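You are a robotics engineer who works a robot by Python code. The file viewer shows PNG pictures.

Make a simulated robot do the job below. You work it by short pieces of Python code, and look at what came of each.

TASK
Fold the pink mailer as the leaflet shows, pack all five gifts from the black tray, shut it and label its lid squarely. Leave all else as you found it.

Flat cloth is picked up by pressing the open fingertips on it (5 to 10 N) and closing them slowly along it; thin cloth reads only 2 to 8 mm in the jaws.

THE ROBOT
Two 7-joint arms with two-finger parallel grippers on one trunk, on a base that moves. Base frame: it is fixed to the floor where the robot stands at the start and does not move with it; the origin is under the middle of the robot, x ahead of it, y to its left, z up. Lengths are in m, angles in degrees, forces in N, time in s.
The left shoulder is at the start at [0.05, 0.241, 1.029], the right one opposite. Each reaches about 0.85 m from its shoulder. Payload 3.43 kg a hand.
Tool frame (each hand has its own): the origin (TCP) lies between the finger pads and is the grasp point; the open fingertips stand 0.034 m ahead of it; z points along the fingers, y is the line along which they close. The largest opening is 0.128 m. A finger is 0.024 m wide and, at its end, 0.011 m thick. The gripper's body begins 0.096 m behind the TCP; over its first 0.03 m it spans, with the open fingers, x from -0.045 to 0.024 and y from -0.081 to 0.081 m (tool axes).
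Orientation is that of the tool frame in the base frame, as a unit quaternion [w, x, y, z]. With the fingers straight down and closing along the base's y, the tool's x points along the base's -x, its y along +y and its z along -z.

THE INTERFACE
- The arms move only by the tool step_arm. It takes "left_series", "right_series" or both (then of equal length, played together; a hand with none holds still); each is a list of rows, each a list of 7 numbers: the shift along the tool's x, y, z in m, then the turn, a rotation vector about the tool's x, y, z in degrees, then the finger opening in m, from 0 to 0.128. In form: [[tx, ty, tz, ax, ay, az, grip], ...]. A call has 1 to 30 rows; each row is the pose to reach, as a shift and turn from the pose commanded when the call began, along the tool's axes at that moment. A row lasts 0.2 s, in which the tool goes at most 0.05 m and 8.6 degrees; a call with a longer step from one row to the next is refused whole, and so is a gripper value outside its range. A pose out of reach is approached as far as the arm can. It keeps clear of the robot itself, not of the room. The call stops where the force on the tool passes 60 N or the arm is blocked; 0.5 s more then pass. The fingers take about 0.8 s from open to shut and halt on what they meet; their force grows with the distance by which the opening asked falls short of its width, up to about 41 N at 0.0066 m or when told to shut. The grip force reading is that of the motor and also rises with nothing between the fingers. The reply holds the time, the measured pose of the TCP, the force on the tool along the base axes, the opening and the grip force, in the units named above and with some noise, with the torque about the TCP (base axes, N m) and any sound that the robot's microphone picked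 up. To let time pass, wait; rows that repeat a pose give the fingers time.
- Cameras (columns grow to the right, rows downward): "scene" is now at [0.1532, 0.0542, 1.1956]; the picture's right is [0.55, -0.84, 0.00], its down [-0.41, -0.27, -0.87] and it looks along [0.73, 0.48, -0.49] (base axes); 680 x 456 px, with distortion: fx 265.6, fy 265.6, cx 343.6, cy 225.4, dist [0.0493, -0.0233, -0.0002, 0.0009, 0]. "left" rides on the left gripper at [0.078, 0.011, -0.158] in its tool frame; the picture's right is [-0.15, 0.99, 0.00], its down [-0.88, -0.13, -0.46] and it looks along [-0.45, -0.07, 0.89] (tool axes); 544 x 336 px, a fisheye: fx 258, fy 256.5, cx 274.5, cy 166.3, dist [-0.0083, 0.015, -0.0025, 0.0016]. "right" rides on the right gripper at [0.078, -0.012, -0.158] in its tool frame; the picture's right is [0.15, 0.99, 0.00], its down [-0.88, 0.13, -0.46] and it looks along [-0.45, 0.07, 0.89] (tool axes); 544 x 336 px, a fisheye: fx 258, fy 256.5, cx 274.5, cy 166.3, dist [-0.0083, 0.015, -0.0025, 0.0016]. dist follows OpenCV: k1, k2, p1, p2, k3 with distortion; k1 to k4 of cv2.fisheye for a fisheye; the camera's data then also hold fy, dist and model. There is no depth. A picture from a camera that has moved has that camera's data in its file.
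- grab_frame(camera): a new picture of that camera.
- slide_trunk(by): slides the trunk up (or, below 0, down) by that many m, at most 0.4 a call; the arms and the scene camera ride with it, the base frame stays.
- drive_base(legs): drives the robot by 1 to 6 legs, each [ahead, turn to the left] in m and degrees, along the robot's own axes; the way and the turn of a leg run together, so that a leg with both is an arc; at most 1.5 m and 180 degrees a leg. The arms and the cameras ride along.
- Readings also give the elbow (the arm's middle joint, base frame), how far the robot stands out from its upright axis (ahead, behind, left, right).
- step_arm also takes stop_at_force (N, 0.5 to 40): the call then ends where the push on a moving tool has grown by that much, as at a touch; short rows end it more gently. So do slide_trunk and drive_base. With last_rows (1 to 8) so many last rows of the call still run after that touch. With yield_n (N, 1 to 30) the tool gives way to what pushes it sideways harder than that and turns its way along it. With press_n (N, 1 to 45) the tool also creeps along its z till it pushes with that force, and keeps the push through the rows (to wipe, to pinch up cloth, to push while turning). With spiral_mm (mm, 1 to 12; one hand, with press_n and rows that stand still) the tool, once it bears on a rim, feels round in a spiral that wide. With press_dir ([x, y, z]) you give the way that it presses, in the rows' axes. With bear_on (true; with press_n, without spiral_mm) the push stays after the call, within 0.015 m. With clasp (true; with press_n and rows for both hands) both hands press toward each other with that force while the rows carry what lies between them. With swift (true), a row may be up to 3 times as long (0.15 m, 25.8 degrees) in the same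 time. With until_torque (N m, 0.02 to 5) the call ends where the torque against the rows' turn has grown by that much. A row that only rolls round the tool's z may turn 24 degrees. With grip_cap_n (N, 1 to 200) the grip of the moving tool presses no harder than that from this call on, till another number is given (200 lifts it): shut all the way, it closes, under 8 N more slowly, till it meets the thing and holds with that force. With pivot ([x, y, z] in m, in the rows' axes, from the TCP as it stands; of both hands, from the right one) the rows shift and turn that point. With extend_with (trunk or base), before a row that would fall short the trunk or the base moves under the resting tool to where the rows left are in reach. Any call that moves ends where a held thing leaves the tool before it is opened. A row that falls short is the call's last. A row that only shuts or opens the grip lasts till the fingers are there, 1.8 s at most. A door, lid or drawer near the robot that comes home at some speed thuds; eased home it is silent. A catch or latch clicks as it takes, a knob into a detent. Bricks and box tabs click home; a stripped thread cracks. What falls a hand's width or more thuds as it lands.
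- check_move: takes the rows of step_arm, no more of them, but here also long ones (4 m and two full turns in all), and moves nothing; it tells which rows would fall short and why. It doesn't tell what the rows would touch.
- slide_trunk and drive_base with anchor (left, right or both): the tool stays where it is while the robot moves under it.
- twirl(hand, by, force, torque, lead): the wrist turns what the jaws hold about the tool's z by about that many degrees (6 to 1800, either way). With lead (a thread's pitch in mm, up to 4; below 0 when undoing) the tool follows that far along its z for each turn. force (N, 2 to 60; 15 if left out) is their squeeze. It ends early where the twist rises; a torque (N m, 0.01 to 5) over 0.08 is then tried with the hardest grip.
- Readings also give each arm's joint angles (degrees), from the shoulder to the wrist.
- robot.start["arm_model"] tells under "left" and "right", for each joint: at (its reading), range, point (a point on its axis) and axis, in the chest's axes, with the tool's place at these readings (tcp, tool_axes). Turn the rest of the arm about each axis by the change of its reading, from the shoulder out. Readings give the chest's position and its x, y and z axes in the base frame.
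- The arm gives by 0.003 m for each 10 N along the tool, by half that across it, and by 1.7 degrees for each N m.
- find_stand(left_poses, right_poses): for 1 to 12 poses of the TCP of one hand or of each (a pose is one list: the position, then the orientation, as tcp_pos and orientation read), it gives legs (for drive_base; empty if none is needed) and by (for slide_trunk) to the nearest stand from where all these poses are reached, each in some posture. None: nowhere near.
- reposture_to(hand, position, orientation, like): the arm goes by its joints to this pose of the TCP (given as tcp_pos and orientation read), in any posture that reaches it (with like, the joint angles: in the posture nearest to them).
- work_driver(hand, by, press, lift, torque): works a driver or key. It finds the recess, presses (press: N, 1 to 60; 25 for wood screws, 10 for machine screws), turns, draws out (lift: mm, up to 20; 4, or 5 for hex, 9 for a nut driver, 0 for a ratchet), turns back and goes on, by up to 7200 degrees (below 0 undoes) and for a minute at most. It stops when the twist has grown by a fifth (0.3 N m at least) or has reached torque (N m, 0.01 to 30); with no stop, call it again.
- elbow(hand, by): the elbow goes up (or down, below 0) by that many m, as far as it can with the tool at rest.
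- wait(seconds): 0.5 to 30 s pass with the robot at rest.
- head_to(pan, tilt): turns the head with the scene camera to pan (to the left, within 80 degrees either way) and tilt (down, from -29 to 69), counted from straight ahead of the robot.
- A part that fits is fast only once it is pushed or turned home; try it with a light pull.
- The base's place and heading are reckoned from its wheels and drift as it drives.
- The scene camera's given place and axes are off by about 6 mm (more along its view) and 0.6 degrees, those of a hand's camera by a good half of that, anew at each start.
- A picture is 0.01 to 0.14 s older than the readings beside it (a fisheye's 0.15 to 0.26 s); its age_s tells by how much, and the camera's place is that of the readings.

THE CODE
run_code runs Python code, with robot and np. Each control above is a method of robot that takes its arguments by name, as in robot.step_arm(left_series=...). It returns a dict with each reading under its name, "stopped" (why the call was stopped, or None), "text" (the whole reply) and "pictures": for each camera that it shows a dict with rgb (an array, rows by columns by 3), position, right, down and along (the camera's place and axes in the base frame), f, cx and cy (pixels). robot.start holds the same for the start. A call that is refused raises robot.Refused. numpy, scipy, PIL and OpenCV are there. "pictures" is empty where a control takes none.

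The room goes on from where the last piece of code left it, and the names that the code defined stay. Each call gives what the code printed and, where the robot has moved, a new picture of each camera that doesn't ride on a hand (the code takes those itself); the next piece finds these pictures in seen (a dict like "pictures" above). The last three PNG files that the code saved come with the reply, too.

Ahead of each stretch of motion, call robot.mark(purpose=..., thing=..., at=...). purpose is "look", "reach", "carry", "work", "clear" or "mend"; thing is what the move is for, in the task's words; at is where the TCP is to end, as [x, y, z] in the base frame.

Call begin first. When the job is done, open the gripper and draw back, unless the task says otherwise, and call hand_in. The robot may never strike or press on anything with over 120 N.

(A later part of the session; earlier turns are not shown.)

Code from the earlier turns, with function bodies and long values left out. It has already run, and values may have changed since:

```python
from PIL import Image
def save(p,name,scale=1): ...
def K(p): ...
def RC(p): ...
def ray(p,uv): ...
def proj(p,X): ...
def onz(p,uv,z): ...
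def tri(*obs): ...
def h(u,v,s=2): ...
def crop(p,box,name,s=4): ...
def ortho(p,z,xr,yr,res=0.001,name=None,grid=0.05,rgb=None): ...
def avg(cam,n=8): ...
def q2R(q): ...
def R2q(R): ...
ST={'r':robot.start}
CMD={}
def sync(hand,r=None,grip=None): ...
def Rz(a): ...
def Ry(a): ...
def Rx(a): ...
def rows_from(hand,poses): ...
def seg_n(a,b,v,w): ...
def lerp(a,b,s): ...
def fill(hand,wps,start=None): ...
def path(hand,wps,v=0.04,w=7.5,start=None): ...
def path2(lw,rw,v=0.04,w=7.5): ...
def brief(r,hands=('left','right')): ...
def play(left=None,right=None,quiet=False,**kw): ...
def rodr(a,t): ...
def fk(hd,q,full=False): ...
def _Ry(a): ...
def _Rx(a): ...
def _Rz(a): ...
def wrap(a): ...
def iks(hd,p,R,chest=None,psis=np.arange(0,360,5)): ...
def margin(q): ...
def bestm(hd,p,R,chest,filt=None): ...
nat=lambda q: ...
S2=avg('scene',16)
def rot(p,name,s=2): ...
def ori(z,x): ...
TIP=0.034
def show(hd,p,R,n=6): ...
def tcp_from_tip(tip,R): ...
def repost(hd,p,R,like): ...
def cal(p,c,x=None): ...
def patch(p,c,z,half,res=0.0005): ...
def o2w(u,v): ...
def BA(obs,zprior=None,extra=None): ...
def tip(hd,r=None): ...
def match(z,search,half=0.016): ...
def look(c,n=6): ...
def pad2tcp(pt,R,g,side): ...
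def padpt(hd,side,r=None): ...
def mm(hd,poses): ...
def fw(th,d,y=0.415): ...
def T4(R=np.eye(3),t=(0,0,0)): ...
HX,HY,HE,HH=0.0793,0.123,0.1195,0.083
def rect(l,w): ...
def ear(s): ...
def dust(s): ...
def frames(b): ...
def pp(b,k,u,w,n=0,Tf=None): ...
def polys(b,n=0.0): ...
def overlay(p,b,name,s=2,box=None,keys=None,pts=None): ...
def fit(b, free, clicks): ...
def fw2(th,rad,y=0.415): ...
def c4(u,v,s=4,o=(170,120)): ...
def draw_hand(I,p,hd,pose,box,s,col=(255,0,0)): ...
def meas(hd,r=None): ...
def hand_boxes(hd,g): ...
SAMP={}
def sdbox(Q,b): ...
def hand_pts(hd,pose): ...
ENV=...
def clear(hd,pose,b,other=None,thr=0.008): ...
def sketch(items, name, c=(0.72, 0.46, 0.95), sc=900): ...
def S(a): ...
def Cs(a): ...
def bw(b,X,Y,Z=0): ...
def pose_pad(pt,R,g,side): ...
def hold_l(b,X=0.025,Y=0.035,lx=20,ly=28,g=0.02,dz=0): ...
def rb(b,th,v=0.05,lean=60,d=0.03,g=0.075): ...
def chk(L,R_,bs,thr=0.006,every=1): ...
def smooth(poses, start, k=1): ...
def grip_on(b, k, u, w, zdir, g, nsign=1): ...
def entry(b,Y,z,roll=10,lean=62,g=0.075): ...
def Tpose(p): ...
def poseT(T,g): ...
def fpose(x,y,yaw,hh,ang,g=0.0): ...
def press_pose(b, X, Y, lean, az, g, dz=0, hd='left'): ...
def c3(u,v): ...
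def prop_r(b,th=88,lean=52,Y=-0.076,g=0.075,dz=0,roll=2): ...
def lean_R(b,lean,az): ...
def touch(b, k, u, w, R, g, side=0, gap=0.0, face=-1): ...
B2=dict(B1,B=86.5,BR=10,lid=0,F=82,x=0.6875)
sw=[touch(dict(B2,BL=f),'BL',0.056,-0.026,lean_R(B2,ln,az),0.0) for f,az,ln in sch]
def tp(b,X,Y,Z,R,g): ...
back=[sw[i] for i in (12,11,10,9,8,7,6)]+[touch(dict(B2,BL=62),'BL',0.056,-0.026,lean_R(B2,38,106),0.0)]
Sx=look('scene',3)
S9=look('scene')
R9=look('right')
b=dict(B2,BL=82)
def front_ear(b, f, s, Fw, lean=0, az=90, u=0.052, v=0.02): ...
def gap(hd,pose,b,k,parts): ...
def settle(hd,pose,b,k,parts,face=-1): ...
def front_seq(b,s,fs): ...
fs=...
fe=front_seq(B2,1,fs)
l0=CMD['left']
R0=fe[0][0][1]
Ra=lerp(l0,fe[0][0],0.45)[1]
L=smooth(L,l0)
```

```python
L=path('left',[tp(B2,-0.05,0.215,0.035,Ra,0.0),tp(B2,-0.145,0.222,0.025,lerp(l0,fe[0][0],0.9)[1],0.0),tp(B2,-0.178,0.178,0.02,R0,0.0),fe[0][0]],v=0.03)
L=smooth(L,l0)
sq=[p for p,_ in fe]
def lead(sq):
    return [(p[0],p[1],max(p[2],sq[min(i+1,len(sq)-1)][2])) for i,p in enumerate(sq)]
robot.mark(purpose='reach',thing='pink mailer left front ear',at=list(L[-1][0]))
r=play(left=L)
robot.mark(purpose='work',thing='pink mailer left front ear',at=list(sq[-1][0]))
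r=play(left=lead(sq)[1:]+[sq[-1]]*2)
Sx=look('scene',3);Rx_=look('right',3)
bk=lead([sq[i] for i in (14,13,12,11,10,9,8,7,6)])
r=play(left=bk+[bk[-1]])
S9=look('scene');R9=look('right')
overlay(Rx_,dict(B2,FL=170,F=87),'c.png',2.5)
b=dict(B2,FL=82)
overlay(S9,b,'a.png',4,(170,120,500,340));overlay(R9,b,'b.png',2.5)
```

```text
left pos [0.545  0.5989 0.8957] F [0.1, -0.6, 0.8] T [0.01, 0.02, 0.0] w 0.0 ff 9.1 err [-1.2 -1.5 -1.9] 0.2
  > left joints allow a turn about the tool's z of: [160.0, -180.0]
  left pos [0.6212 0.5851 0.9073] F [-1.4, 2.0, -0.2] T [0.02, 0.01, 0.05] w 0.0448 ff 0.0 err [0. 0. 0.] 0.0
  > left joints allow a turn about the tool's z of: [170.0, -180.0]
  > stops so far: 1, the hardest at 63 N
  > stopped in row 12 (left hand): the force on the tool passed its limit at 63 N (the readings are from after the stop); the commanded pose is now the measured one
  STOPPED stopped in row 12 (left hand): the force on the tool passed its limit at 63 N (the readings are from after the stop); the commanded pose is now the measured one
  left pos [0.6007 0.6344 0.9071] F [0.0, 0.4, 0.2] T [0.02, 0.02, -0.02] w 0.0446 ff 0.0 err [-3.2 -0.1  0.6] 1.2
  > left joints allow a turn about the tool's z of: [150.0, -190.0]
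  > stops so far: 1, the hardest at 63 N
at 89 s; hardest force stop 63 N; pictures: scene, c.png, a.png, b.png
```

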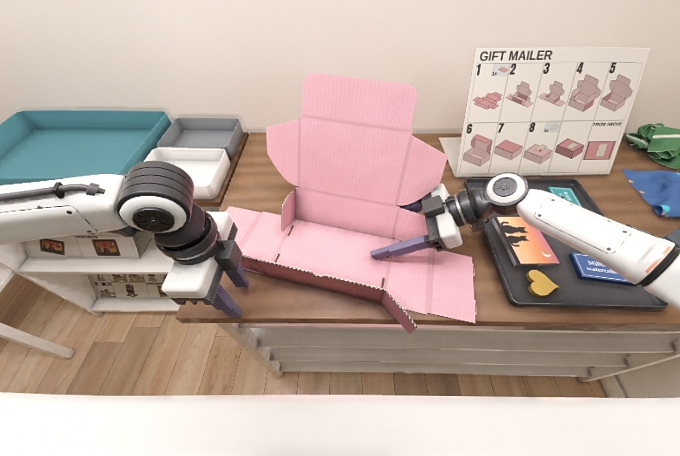

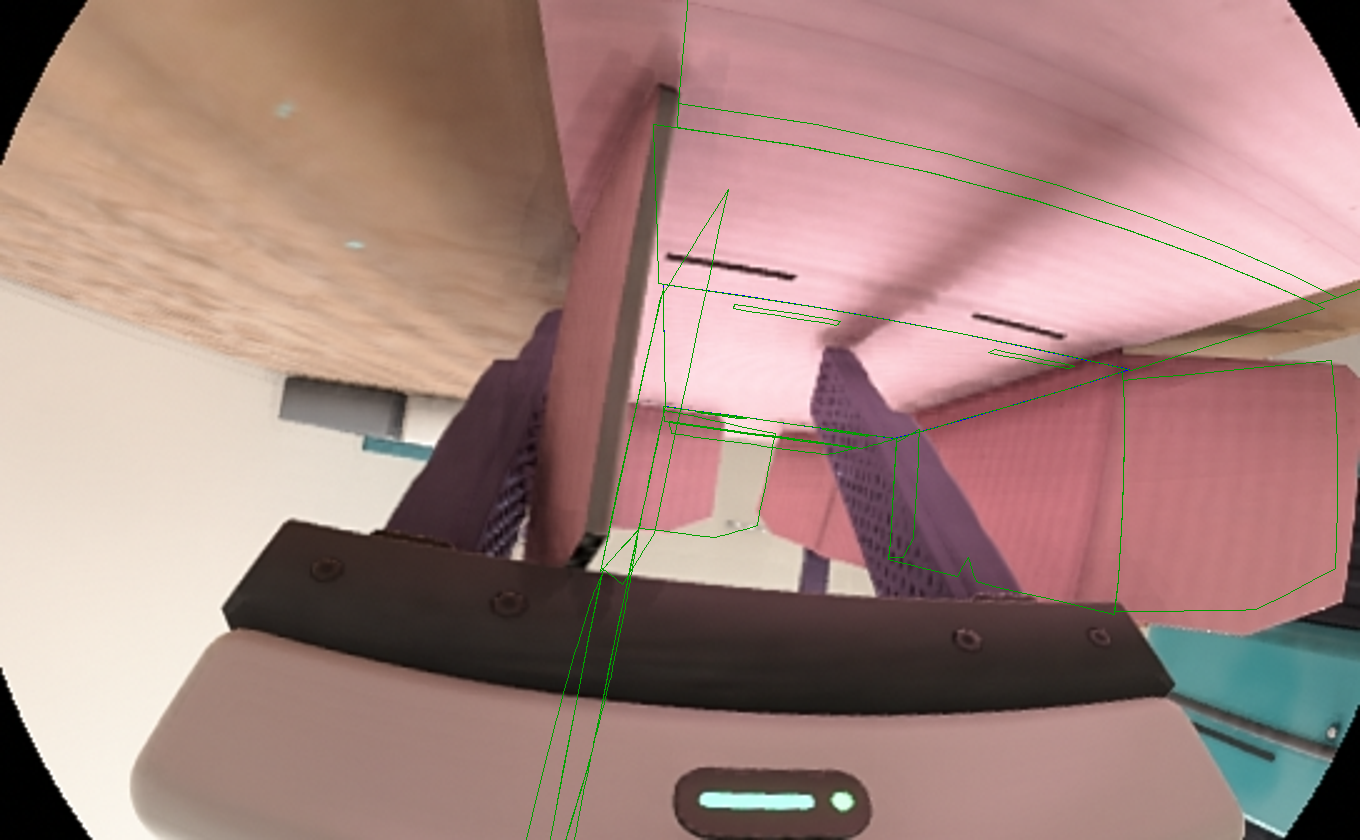

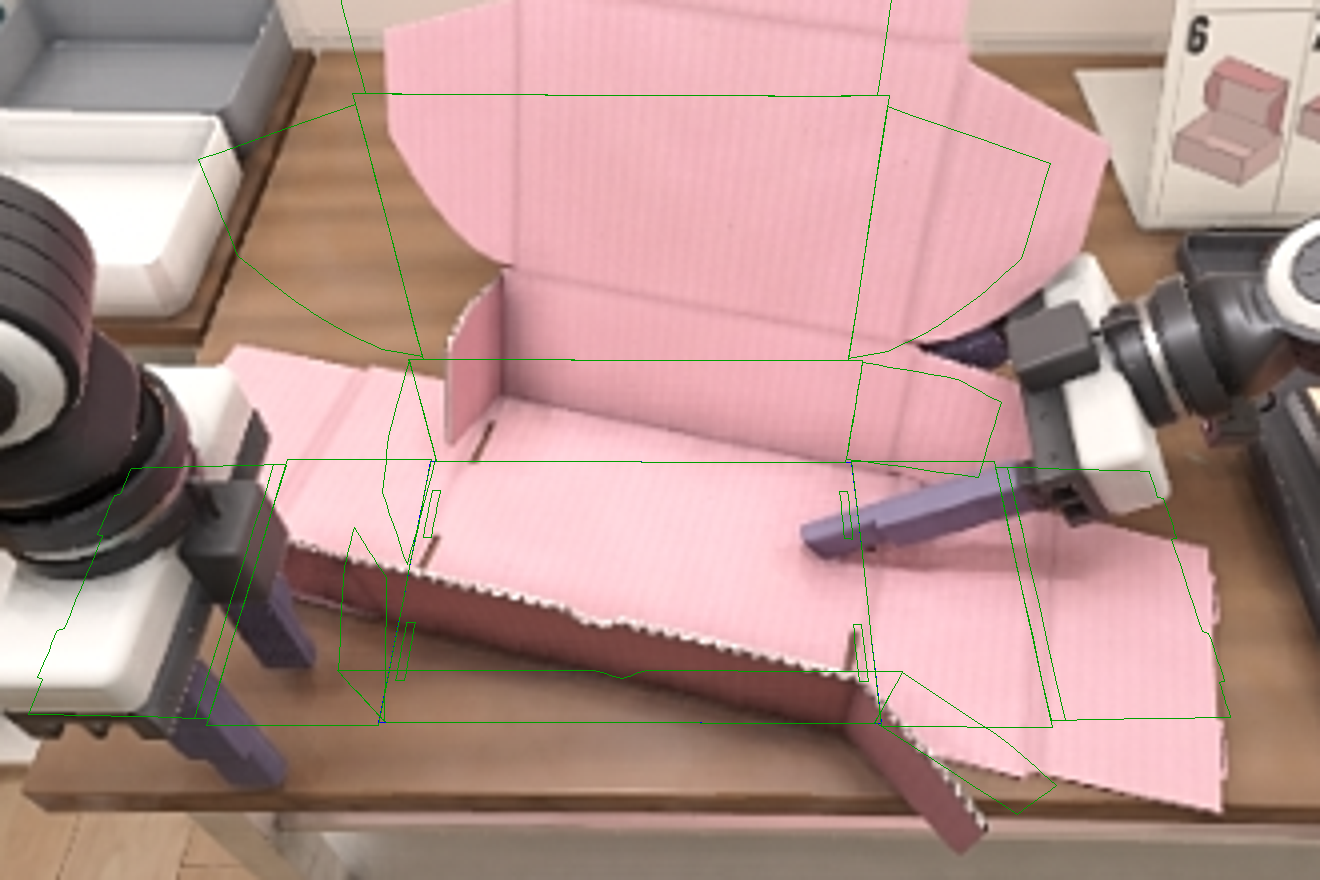

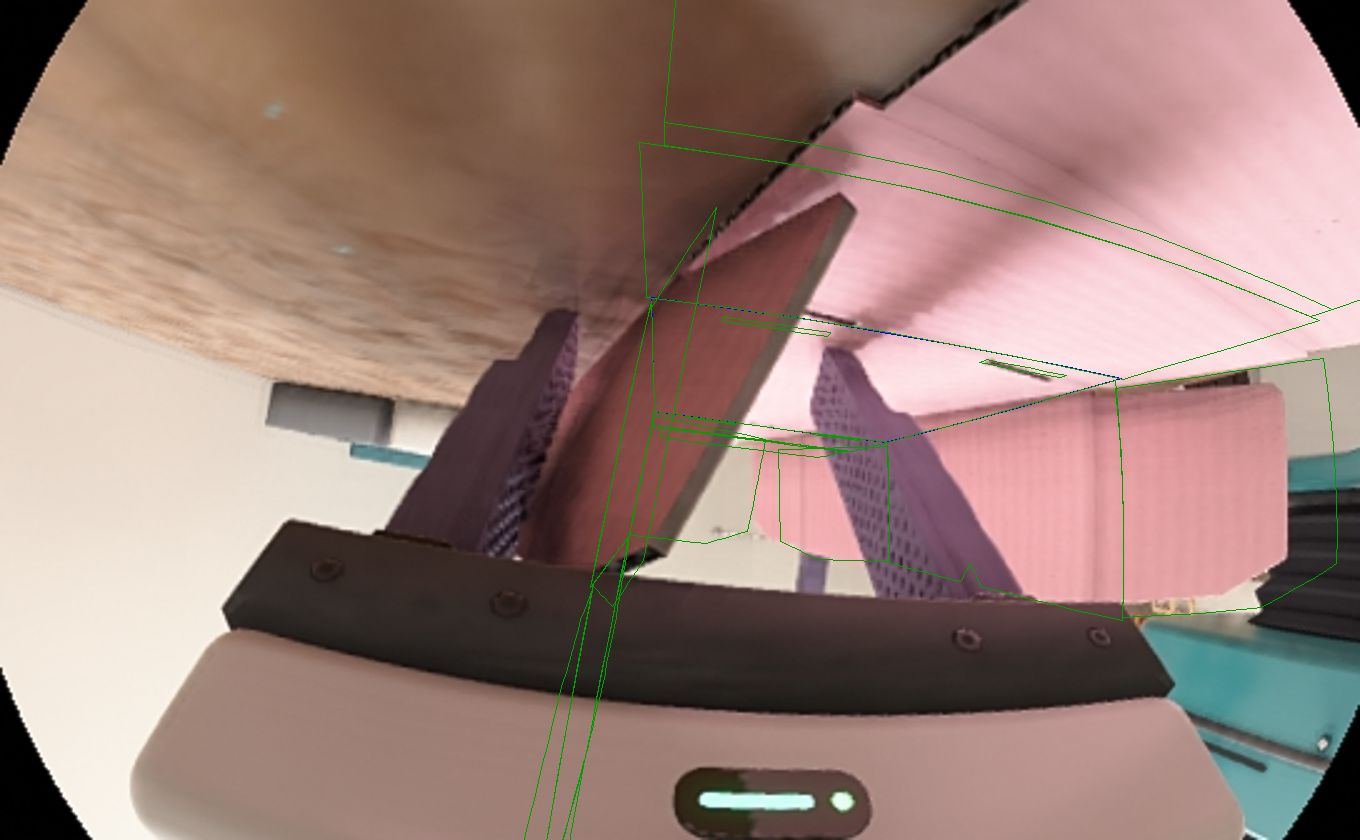

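```python
r=ST['r']; print(r['text'])
print('cmd right',CMD['right'][0])
L9=look('left')
save(S9,'a.png',2); save(L9,'b.png',2)
A_=ortho(cal(S2,'scene'),0.865,(0.55,1.0),(-0.25,0.25),0.0007); B_=ortho(S9,0.865,(0.55,1.0),(-0.25,0.25),0.0007)
Image.fromarray(np.hstack([A_,B_])).save('c.png')
```

```text
clock: 89.4
left_tcp_pos: [0.6007, 0.6344, 0.9071]
left_orientation: [0.005, 0.709, 0.705, -0.006]
left_force: [0.0, 0.4, 0.2]
left_torque: [0.02, 0.02, -0.02]
left_width: 0.0446
left_finger_force: 0.0
left_joint angles: [79.1, 53.1, -92.3, 127.4, 78.4, -84.5, -16.0]
left_elbow: [0.5026, 0.916, 1.1728]
right_tcp_pos: [0.7501, 0.3439, 0.8822]
right_orientation: [0.338, -0.618, 0.634, 0.32]
right_force: [0.1, -0.6, 2.4]
right_torque: [0.16, 0.15, 0.03]
right_width: 0.0777
right_finger_force: 0.2
right_joint angles: [50.1, 46.2, -66.6, 85.7, 117.1, -53.2, -74.5]
right_elbow: [0.4928, -0.011, 1.0712]
left joints allow a turn about the tool's z of: [150.0, -190.0]
trunk travel left (down, up): [-0.38, 0.021]
robot x, y, heading: [0.2562, 0.4379, 0.5]
stands out: [0.551, 0.28, 0.536, 0.523]
chest position: [0.2596, 0.4396, 1.2095]
chest axes: [[0.9999, 0.0116, 0.0001], [-0.0116, 0.9999, 0.0], [-0.0001, 0.0, 1.0]]
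head pan, tilt: [0.0, 51.9]
stops so far: 1, the hardest at 63 N
cmd right [0.733  0.3629 0.8661]
at 89 s; pictures: a.png, b.png, c.png
```

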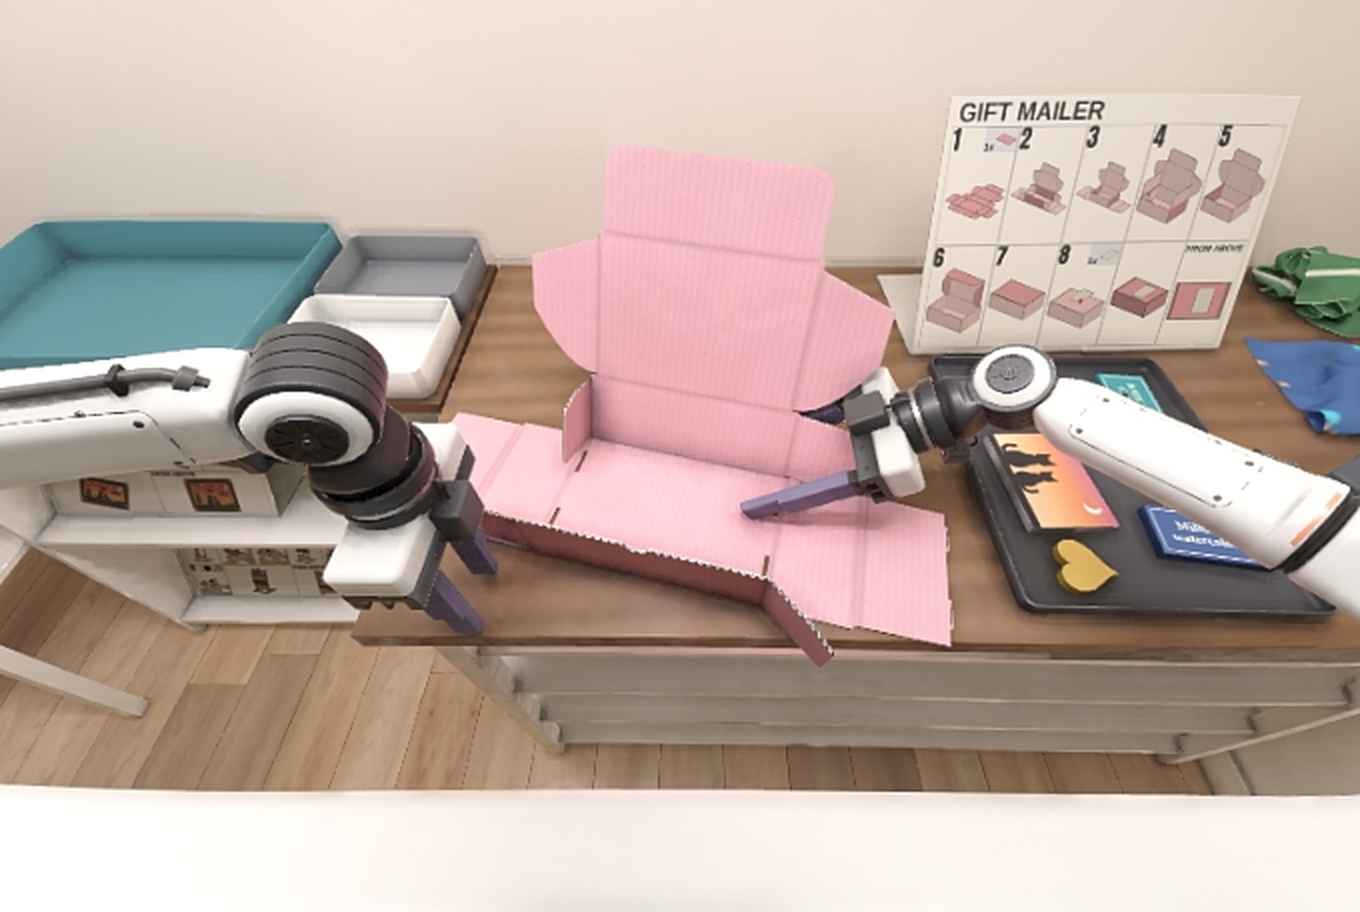

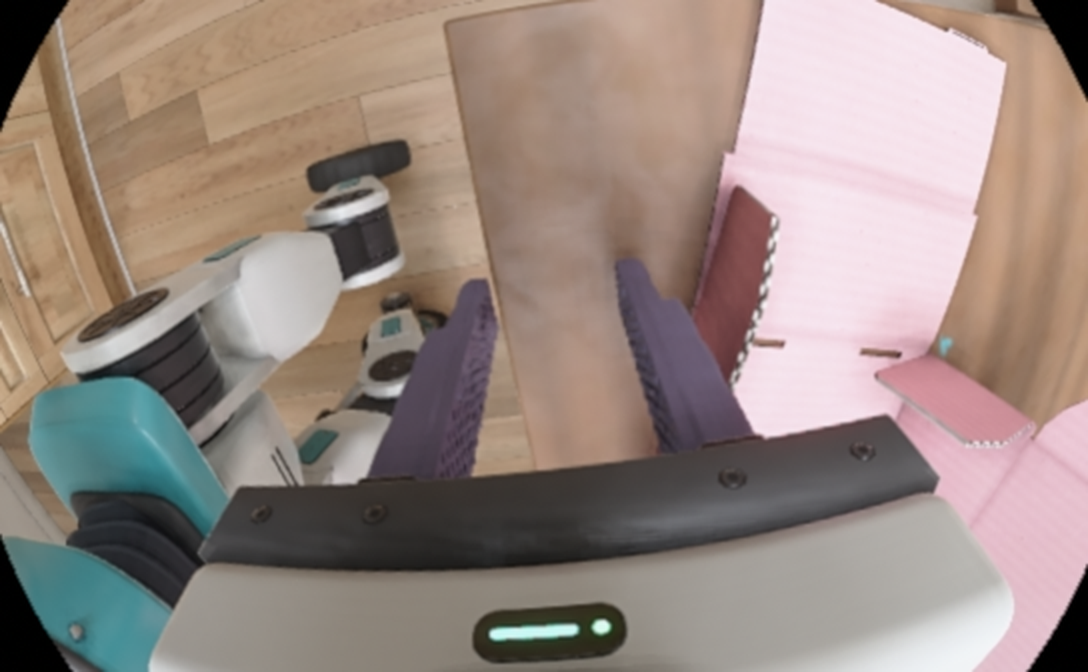

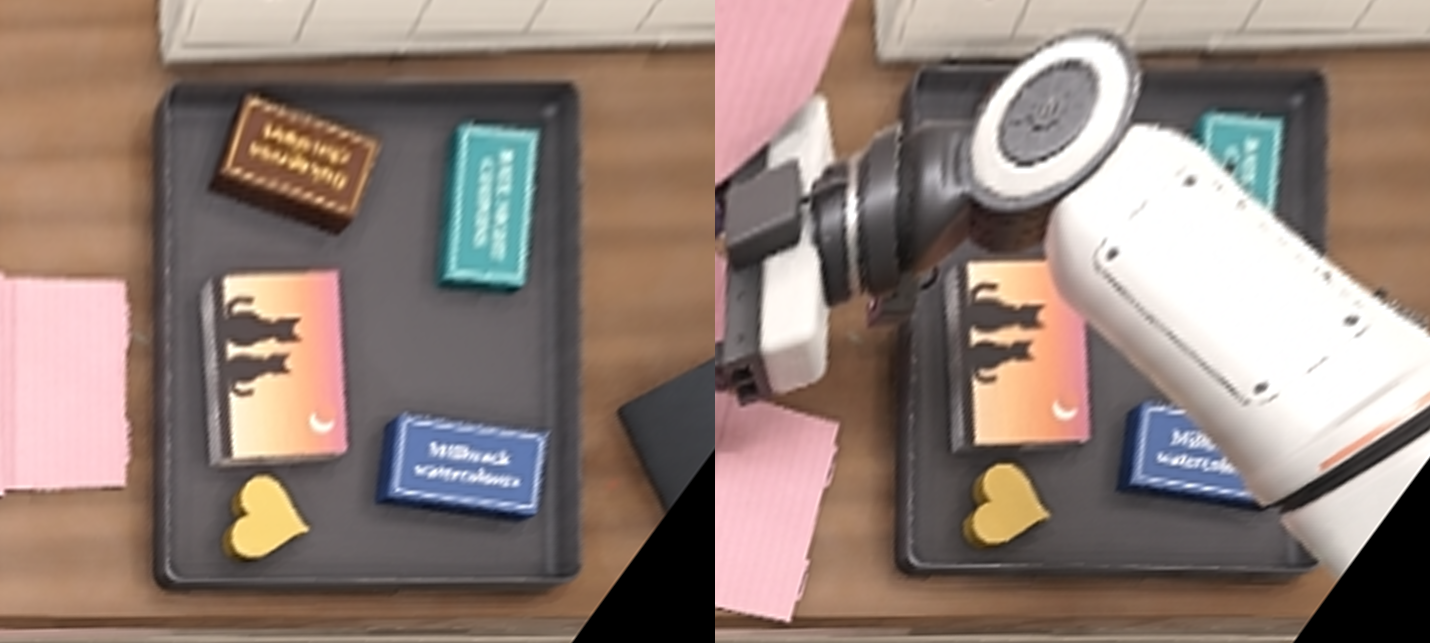

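```python
sync('right',grip=0.0783); 
_play=play
class Halt(Exception): pass
def play(left=None,right=None,ok=False,**kw):
    r=_play(left=left,right=right,**kw)
    if r['stopped']:
        if 'passed its limit' in r['stopped'] or 'blocked' in r['stopped']: sync('left',r);sync('right',r)
        if not ok: raise Halt(r['stopped'])
    return r
B3=dict(B2,x=0.72,y=0.44,yaw=-14,B=70,FL=0,F=88,BR=25)
cl=[(S9,('Ri',0.0805,-0.074),h(950,645)),(S9,('Ri',0.0805,0.074),h(945,515)),(S9,('Li',0.0805,-0.074),h(459,413)),(S9,('base',0.042,0.1162,.0015),h(581,461)),(S9,('base',-0.042,-0.1162,.0015),h(766,566)),
 (L9,('Li',0.0805,-0.074),h(1005,64)),(L9,('L',0.083,0.0805),h(723,152)),(L9,('L',0.083,-0.0805),h(978,212)),(L9,('base',0.042,0.1162,.0015),h(881,353)),
 (S9,('lid',0.154,0.112),h(598,237)),(S9,('lid',0.154,-0.112),h(827,264)),(S9,('B',0.083,0.116),h(594,375)),(S9,('B',0.083,-0.116),h(798,411)),
 (S9,('F',0.083,HE),h(768,577)),(S9,('F',0.072,0.0),h(638,553)),(L9,('FL',0.075,0.003),h(738,186)),(L9,('FL',0.075,0.065),h(777,219)),(S9,('FR',0.075,-0.065),h(833,654)),(L9,('BL',0.075,-0.003),h(876,376)),(S9,('BL',0.075,-0.003),h(565,461))]
B3=fit(B3,['x','y','yaw','B','lid','F','FL','FR','BL'],cl)
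overlay(S9,B3,'a.png',2.5,(90,0,590,360));overlay(L9,B3,'b.png',2.5);overlay(R9,B3,'c.png',2.5)
ENV['tray']=((0.595,0.965),(-0.18,0.122),(0.85,0.875))
```

```text
{'x': np.float64(0.7106), 'y': np.float64(0.4582), 'yaw': np.float64(-13.7206), 'B': np.float64(65.0355), 'lid': np.float64(5.5987), 'F': np.float64(82.1608), 'FL': np.float64(4.5921), 'FR': np.float64(-36.0495), 'BL': np.float64(89.6078)} res [1.  1.1 0.6 0.4 1.7 1.3 1.4 2.1 1.2 2.8 1.2 0.8 1.  1.9 0.8 1.2 0.4 1.3 0.2 0.9]
at 89 s; pictures: a.png, b.png, c.png
```

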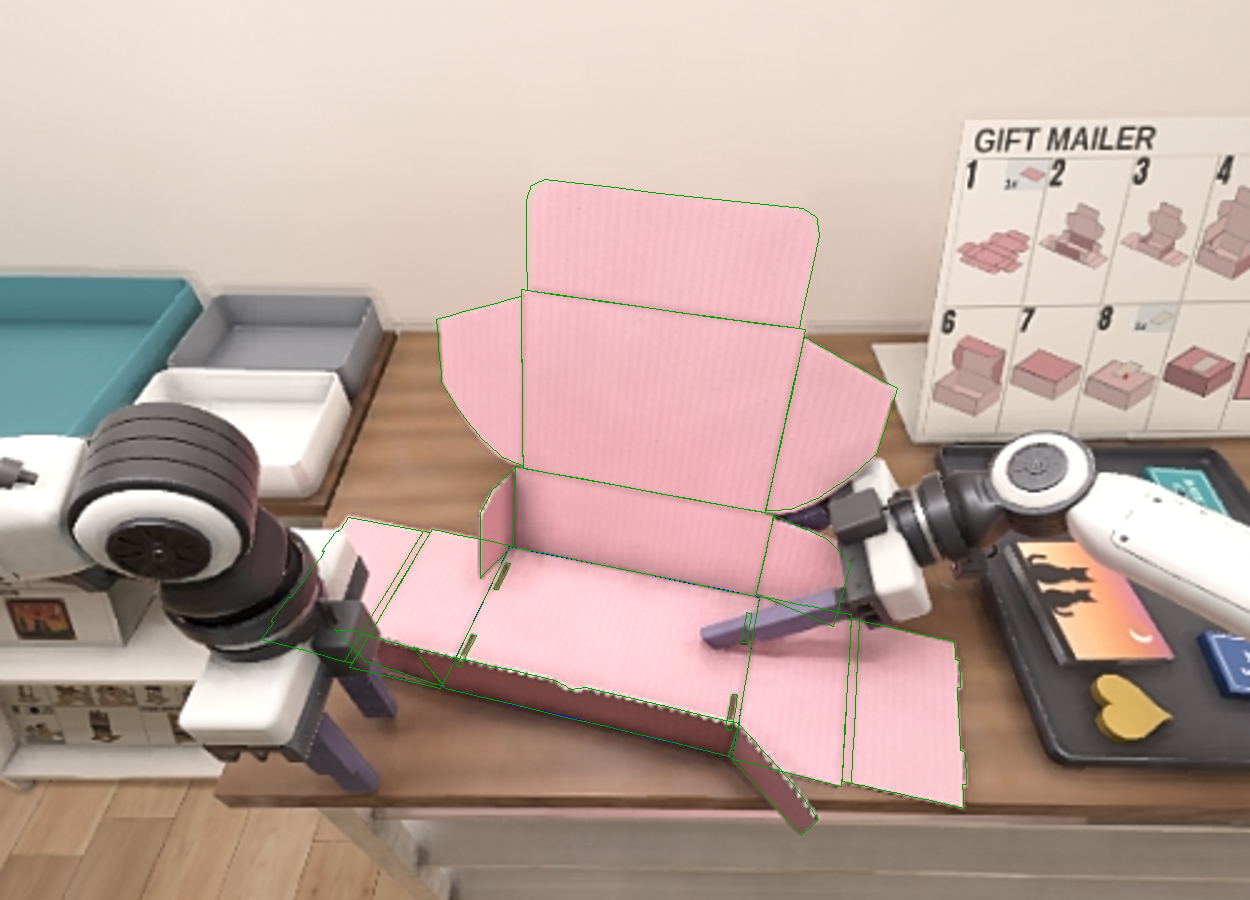

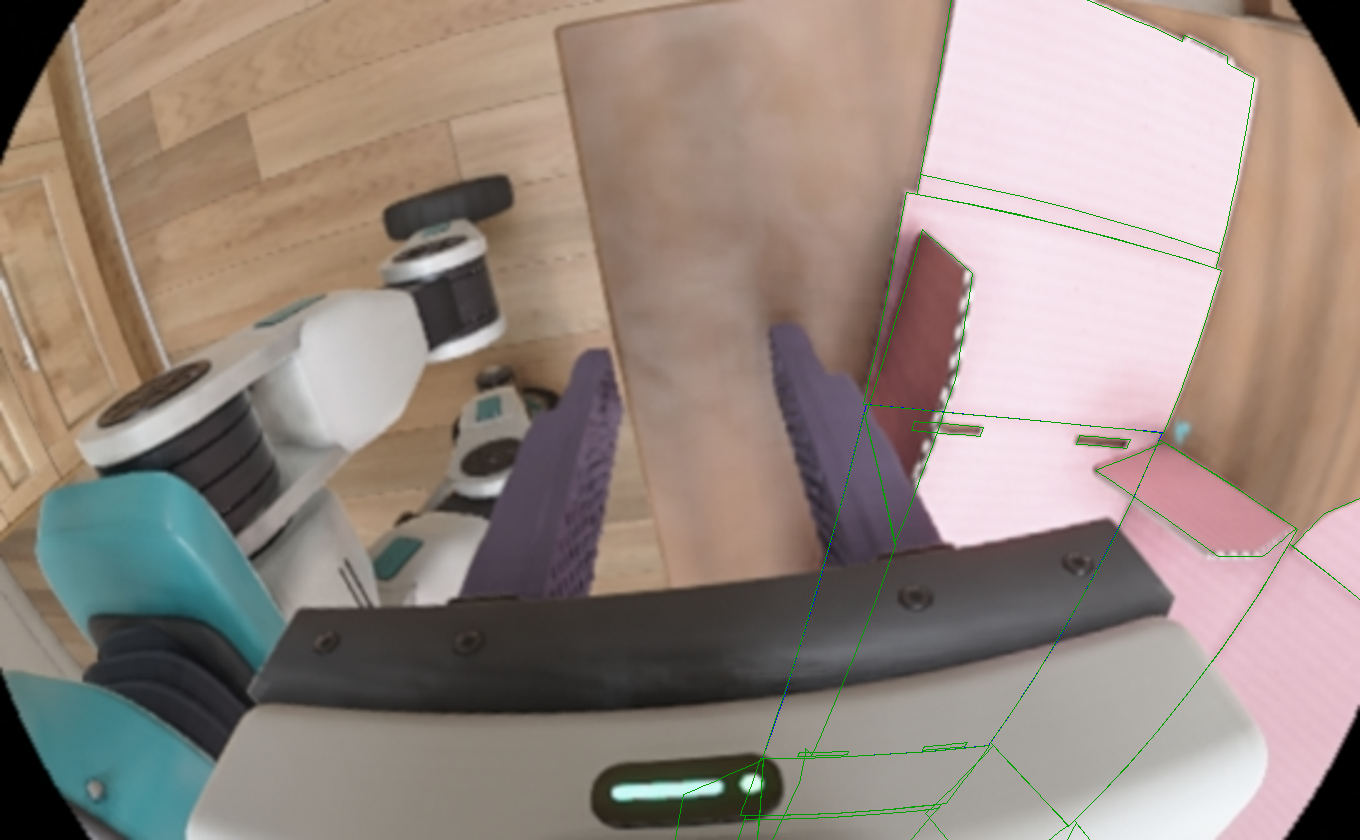

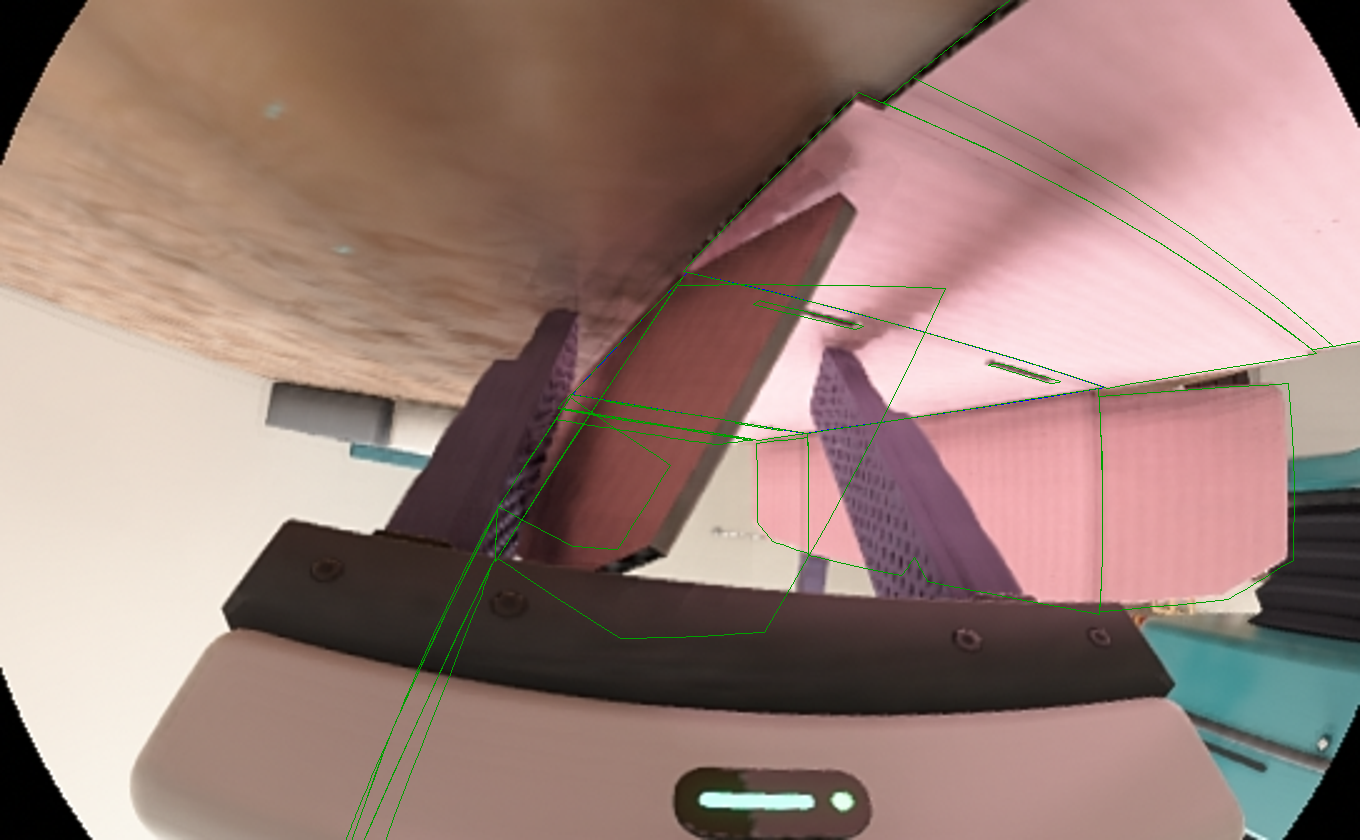

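```python
def tobox(b,p): return Rz(-b['yaw'])@(np.array(p)-bw(b,0,0))
npad=tobox(B3,padpt('right',1)); print('near pad',npad)
gR=HX+0.0015+0.047*Cs(86.5)-npad[0]-0.0005; print(gR)
def prR_(dz,g=gR,b=B3): 
    R=prop_r(b,88,g=g)[1]; return pose_pad(bw(b,npad[0]-0.001,npad[1],0.0015+0.0115*S(52)+dz),R,g,1)
r0=CMD['right']; pr1=prR_(-0.016)
RR_=[]
for i,s in enumerate([0,0,0.15,0.35,0.55,0.75,0.9,1,1]):
    R=lerp(r0,pr1,s)[1]; g=r0[2]+(gR-r0[2])*min(1,s*1.2); dz=[-0.005,-0.010,-0.012,-0.013,-0.014,-0.015,-0.016,-0.017,-0.017][i]
    RR_.append(pose_pad(bw(B3,npad[0]-0.001*s,npad[1],0.0015+0.0115*S(52)+dz),R,g,1))
b=dict(B3,B=86,BR=10); print(clear('right',prR_(0),b,None,0.012))
# front ear with the tip low and the hand leaning away from the ear's outer face
B4=dict(B3,B=86,BR=10)
def fe2(b,f,s,Fw,v,ln,az,u=0.062):
    k='FL' if s>0 else 'FR'; bb=dict(b,F=Fw); bb[k]=f
    d=np.array([Cs(az),s*S(az),0]); z=-d*S(ln)-np.array([0,0,Cs(ln)])
    y=np.array([s*1.,0,0]); y=y-z*(y@z); y/=np.linalg.norm(y)
    R=Rz(b['yaw'])@np.stack([np.cross(y,z),y,z],1)
    return touch(bb,k,u,s*v,R,0.0,side=s),bb
for f,v,ln,az in [(-3,0.016,22,150),(15,0.018,22,140),(35,0.022,22,125),(55,0.028,22,110),(75,0.032,22,95),(90,0.032,20,90)]:
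    p,bb=fe2(B4,f,1,84,v,ln,az); print(f,np.round(p[0],3),mm('left',[p]),clear('left',p,bb,None,0.01))
```

```text
near pad [ 0.0219 -0.0822  0.011 ]
0.06122251116161603
{'f+1/base': 0.4, 'f-1/base': 3.1, 'f-1/B': -1.8, 'f-2/B': -2.9, 'f-1/BR': 3.5, 'f-2/BR': -2.8, 'f-3/BR': -0.6, 'body/BR': 7.3, 'body/DR': 7.7, 'block/DR': 7.7, 'flange/DR': 11.4, 'f+1/table': 2.7, 'f-1/table': 4.7}
-3 [0.65  0.665 0.896] [14] {'f+1/FL': 0.1, 'f+2/FL': 2.6, 'f-1/table': 8.8}
15 [0.668 0.664 0.9  ] [20] {'f+1/FL': 0.6, 'f+2/FL': 3.6}
35 [0.688 0.657 0.906] [29] {'f+1/FL': 0.3, 'f+2/FL': 5.3, 'f-1/FL': 8.9}
55 [0.705 0.643 0.915] [37] {'f+1/FL': 0.6, 'f+2/FL': 7.5, 'f-1/FL': 6.0}
75 [0.717 0.622 0.921] [45] {'f+1/FL': 0.4, 'f-1/FL': 3.3}
90 [0.719 0.604 0.922] [42] {'f+1/FL': 0.0, 'f-1/FL': 0.4}
at 89 s; pictures: none, as the robot has not moved
```

```python
st,_=fe2(B4,-8,1,82,0.016,22,150)
L=path('left',[st],v=0.012,w=4)
print(len(L),len(RR_))
robot.mark(purpose='mend',thing='pink mailer base and left front ear',at=list(st[0]))
r=play(left=L,right=RR_+[RR_[-1]]*2)
S9=look('scene');R9=look('right');L9=look('left')
overlay(S9,B4,'a.png',2.5,(90,0,590,360));overlay(L9,B4,'b.png',2.5);overlay(R9,B4,'c.png',2.5)
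```

```text
7 9
  left pos [0.6417 0.6639 0.8952] F [-1.0, 0.3, 0.1] T [-0.01, 0.0, -0.01] w 0.0001 ff 0.2 err [-1.9 -1.9  0.4] 0.9
  right pos [0.7371 0.3428 0.8822] F [3.4, -0.5, 25.7] T [0.67, 0.73, 0.05] w 0.0608 ff 1.1 err [ 2.2  2.1 15.4] 2.1
  > left_mean force: [0.04, 0.11, -0.32]
  > right_mean force: [3.36, 0.27, 25.19]
  > left joints allow a turn about the tool's z of: [130.0, -210.0]
  > right joints allow a turn about the tool's z of: [270.0, -110.0]
  > stops so far: 1, the hardest at 63 N
at 92 s; pictures: scene, a.png, b.png, c.png
```

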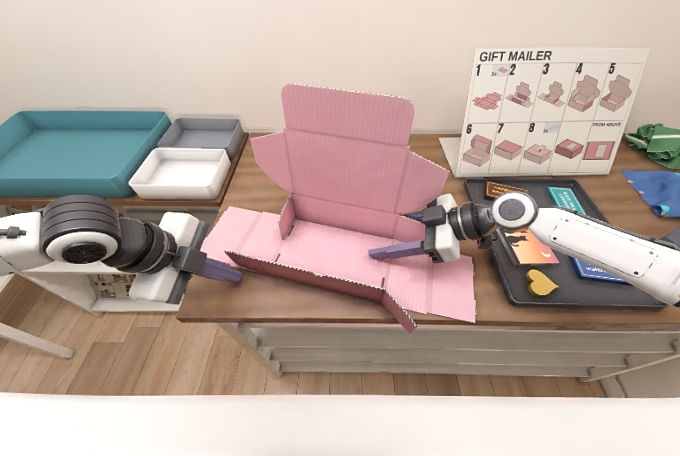

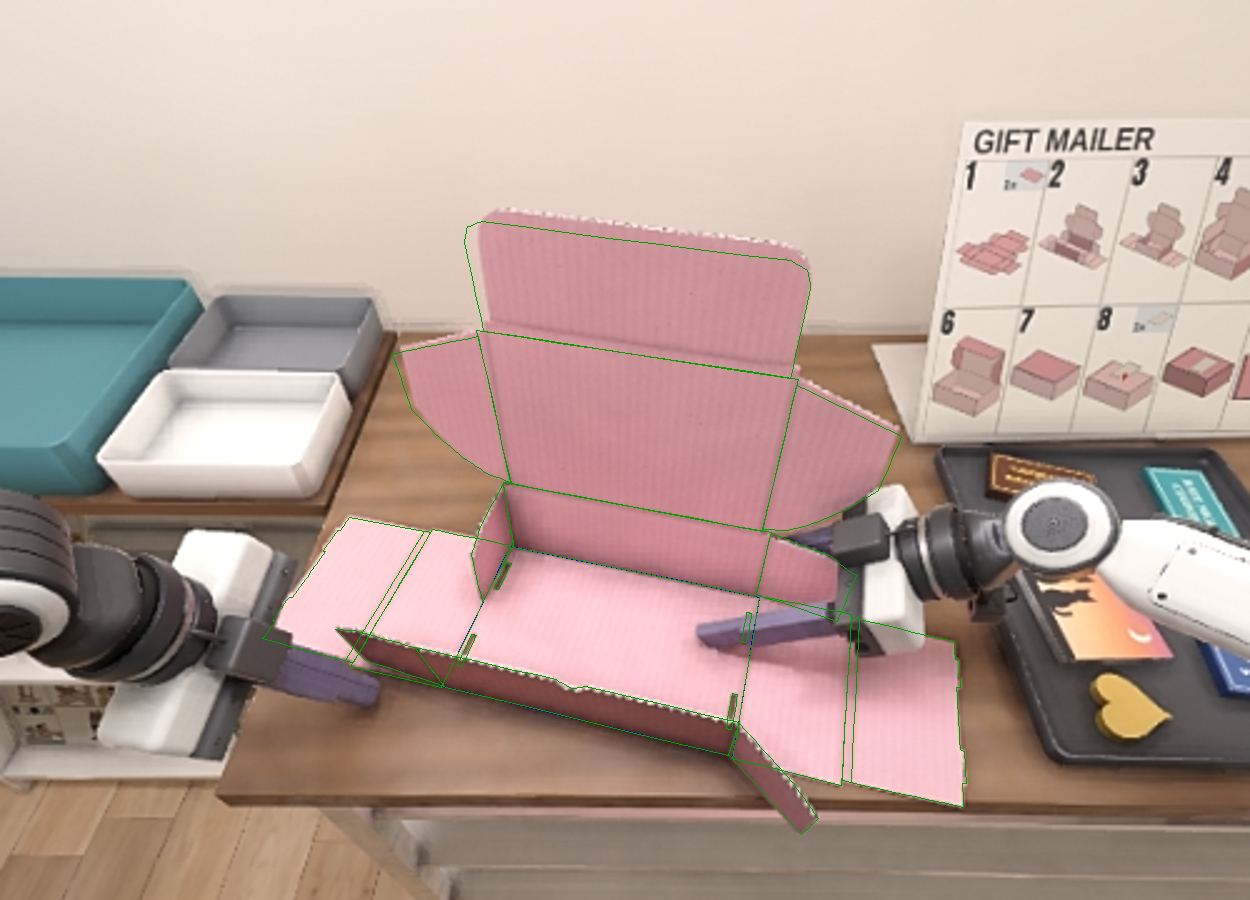

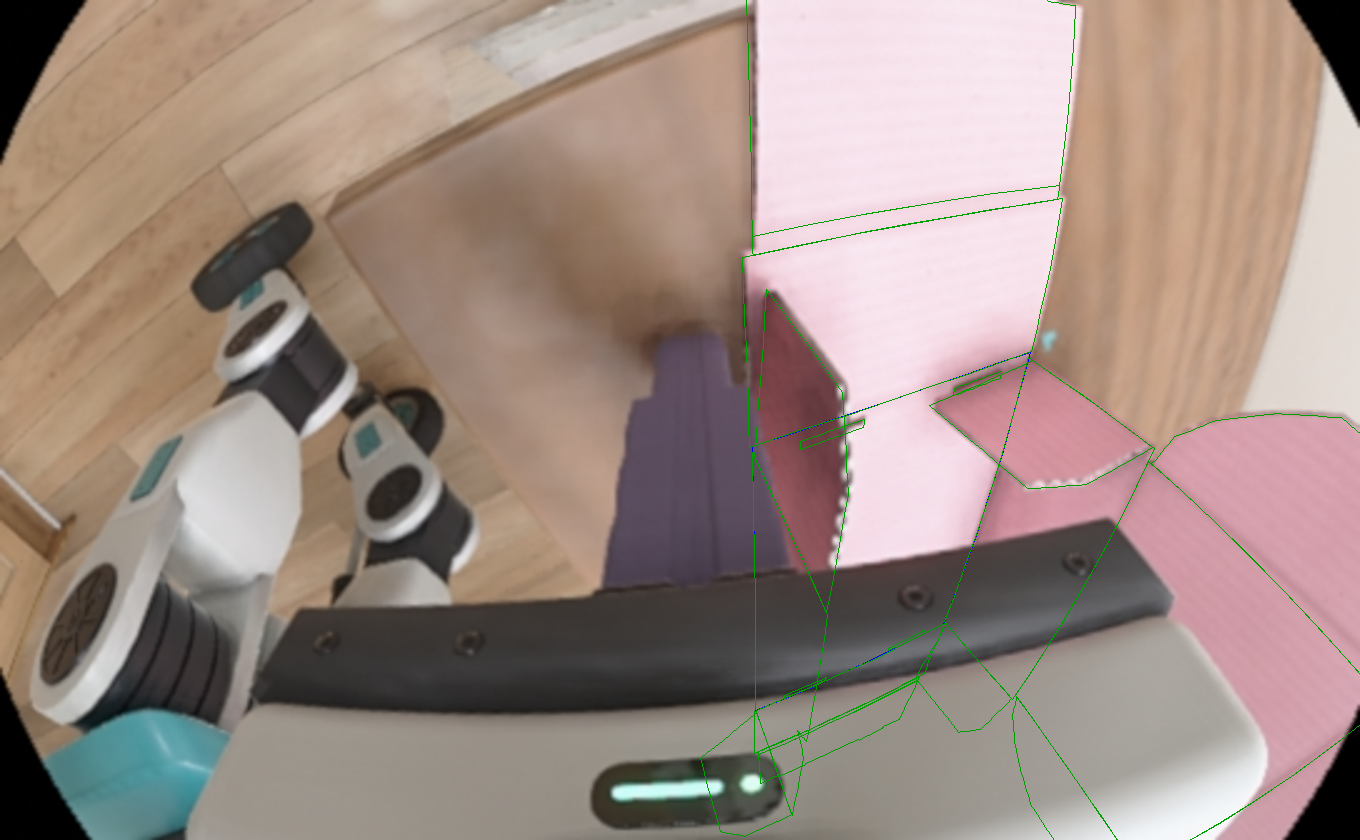

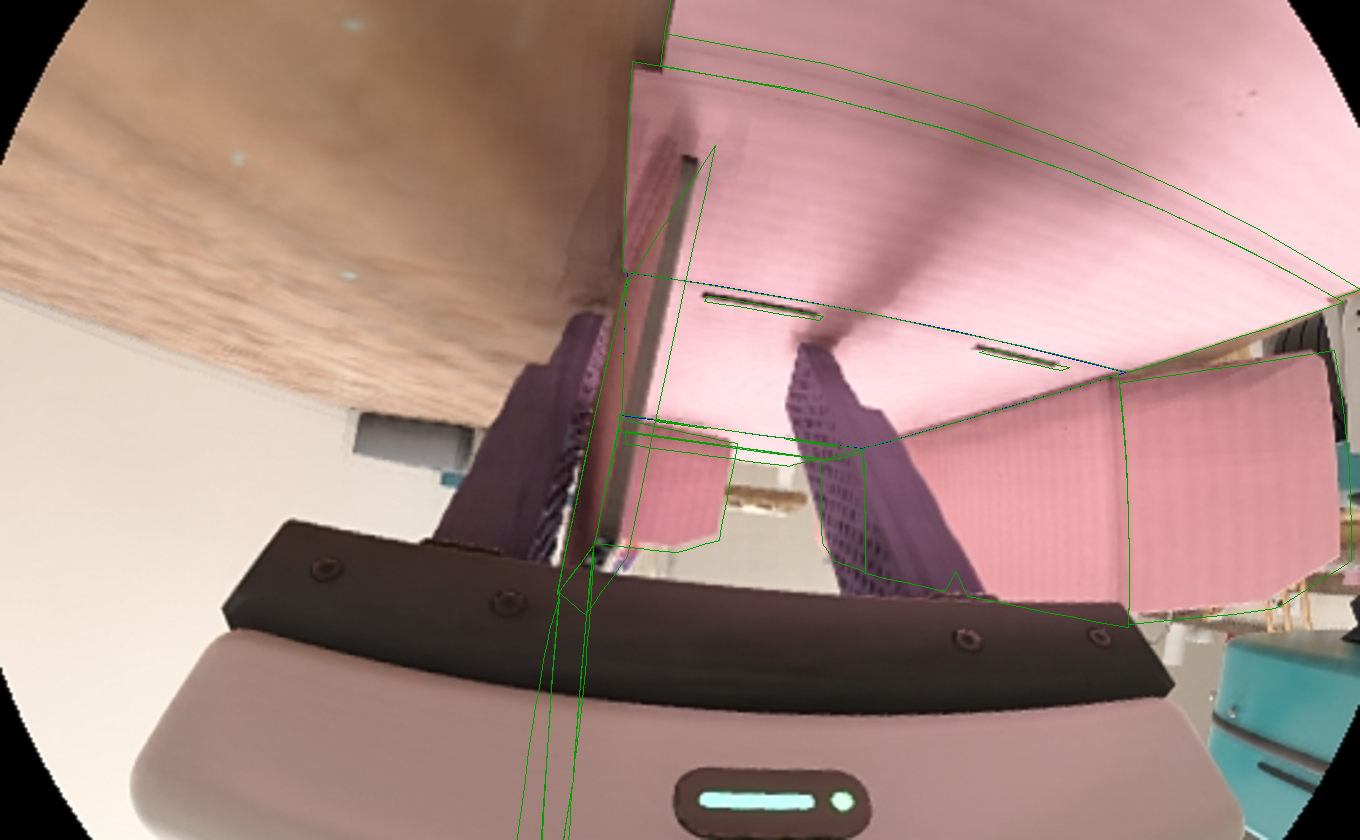

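```python
B4.update(lid=3.5,BR=7)
sc=[(3,0.016,22,148),(13,0.018,22,142),(24,0.021,22,134),(36,0.024,22,125),(49,0.027,22,115),(62,0.030,22,105),(76,0.032,22,96),(90,0.032,21,90)]
sq=[fe2(B4,f,1,84,v,ln,az)[0] for f,v,ln,az in sc]
robot.mark(purpose='work',thing='pink mailer left front ear',at=list(sq[-1][0]))
r=play(left=sq+[sq[-1]]*2,stop_at_force=7,ok=True)
S9=look('scene');R9=look('right');L9=look('left')
b=dict(B4,FL=90,F=84)
overlay(S9,b,'a.png',4,(170,120,500,340));overlay(L9,b,'b.png',2.5);overlay(R9,b,'c.png',2.5)
```

```text
left pos [0.7179 0.6037 0.9225] F [0.4, 1.1, -0.2] T [0.02, 0.01, 0.01] w 0.0001 ff 0.7 err [-1.1 -0.6  1. ] 1.0
  > left_mean force: [0.33, 1.09, -0.1]
  > right_mean force: [2.55, -0.28, 24.65]
  > left joints allow a turn about the tool's z of: [110.0, -230.0]
  > stops so far: 1, the hardest at 63 N
at 98 s; pictures: scene, a.png, b.png, c.png
```

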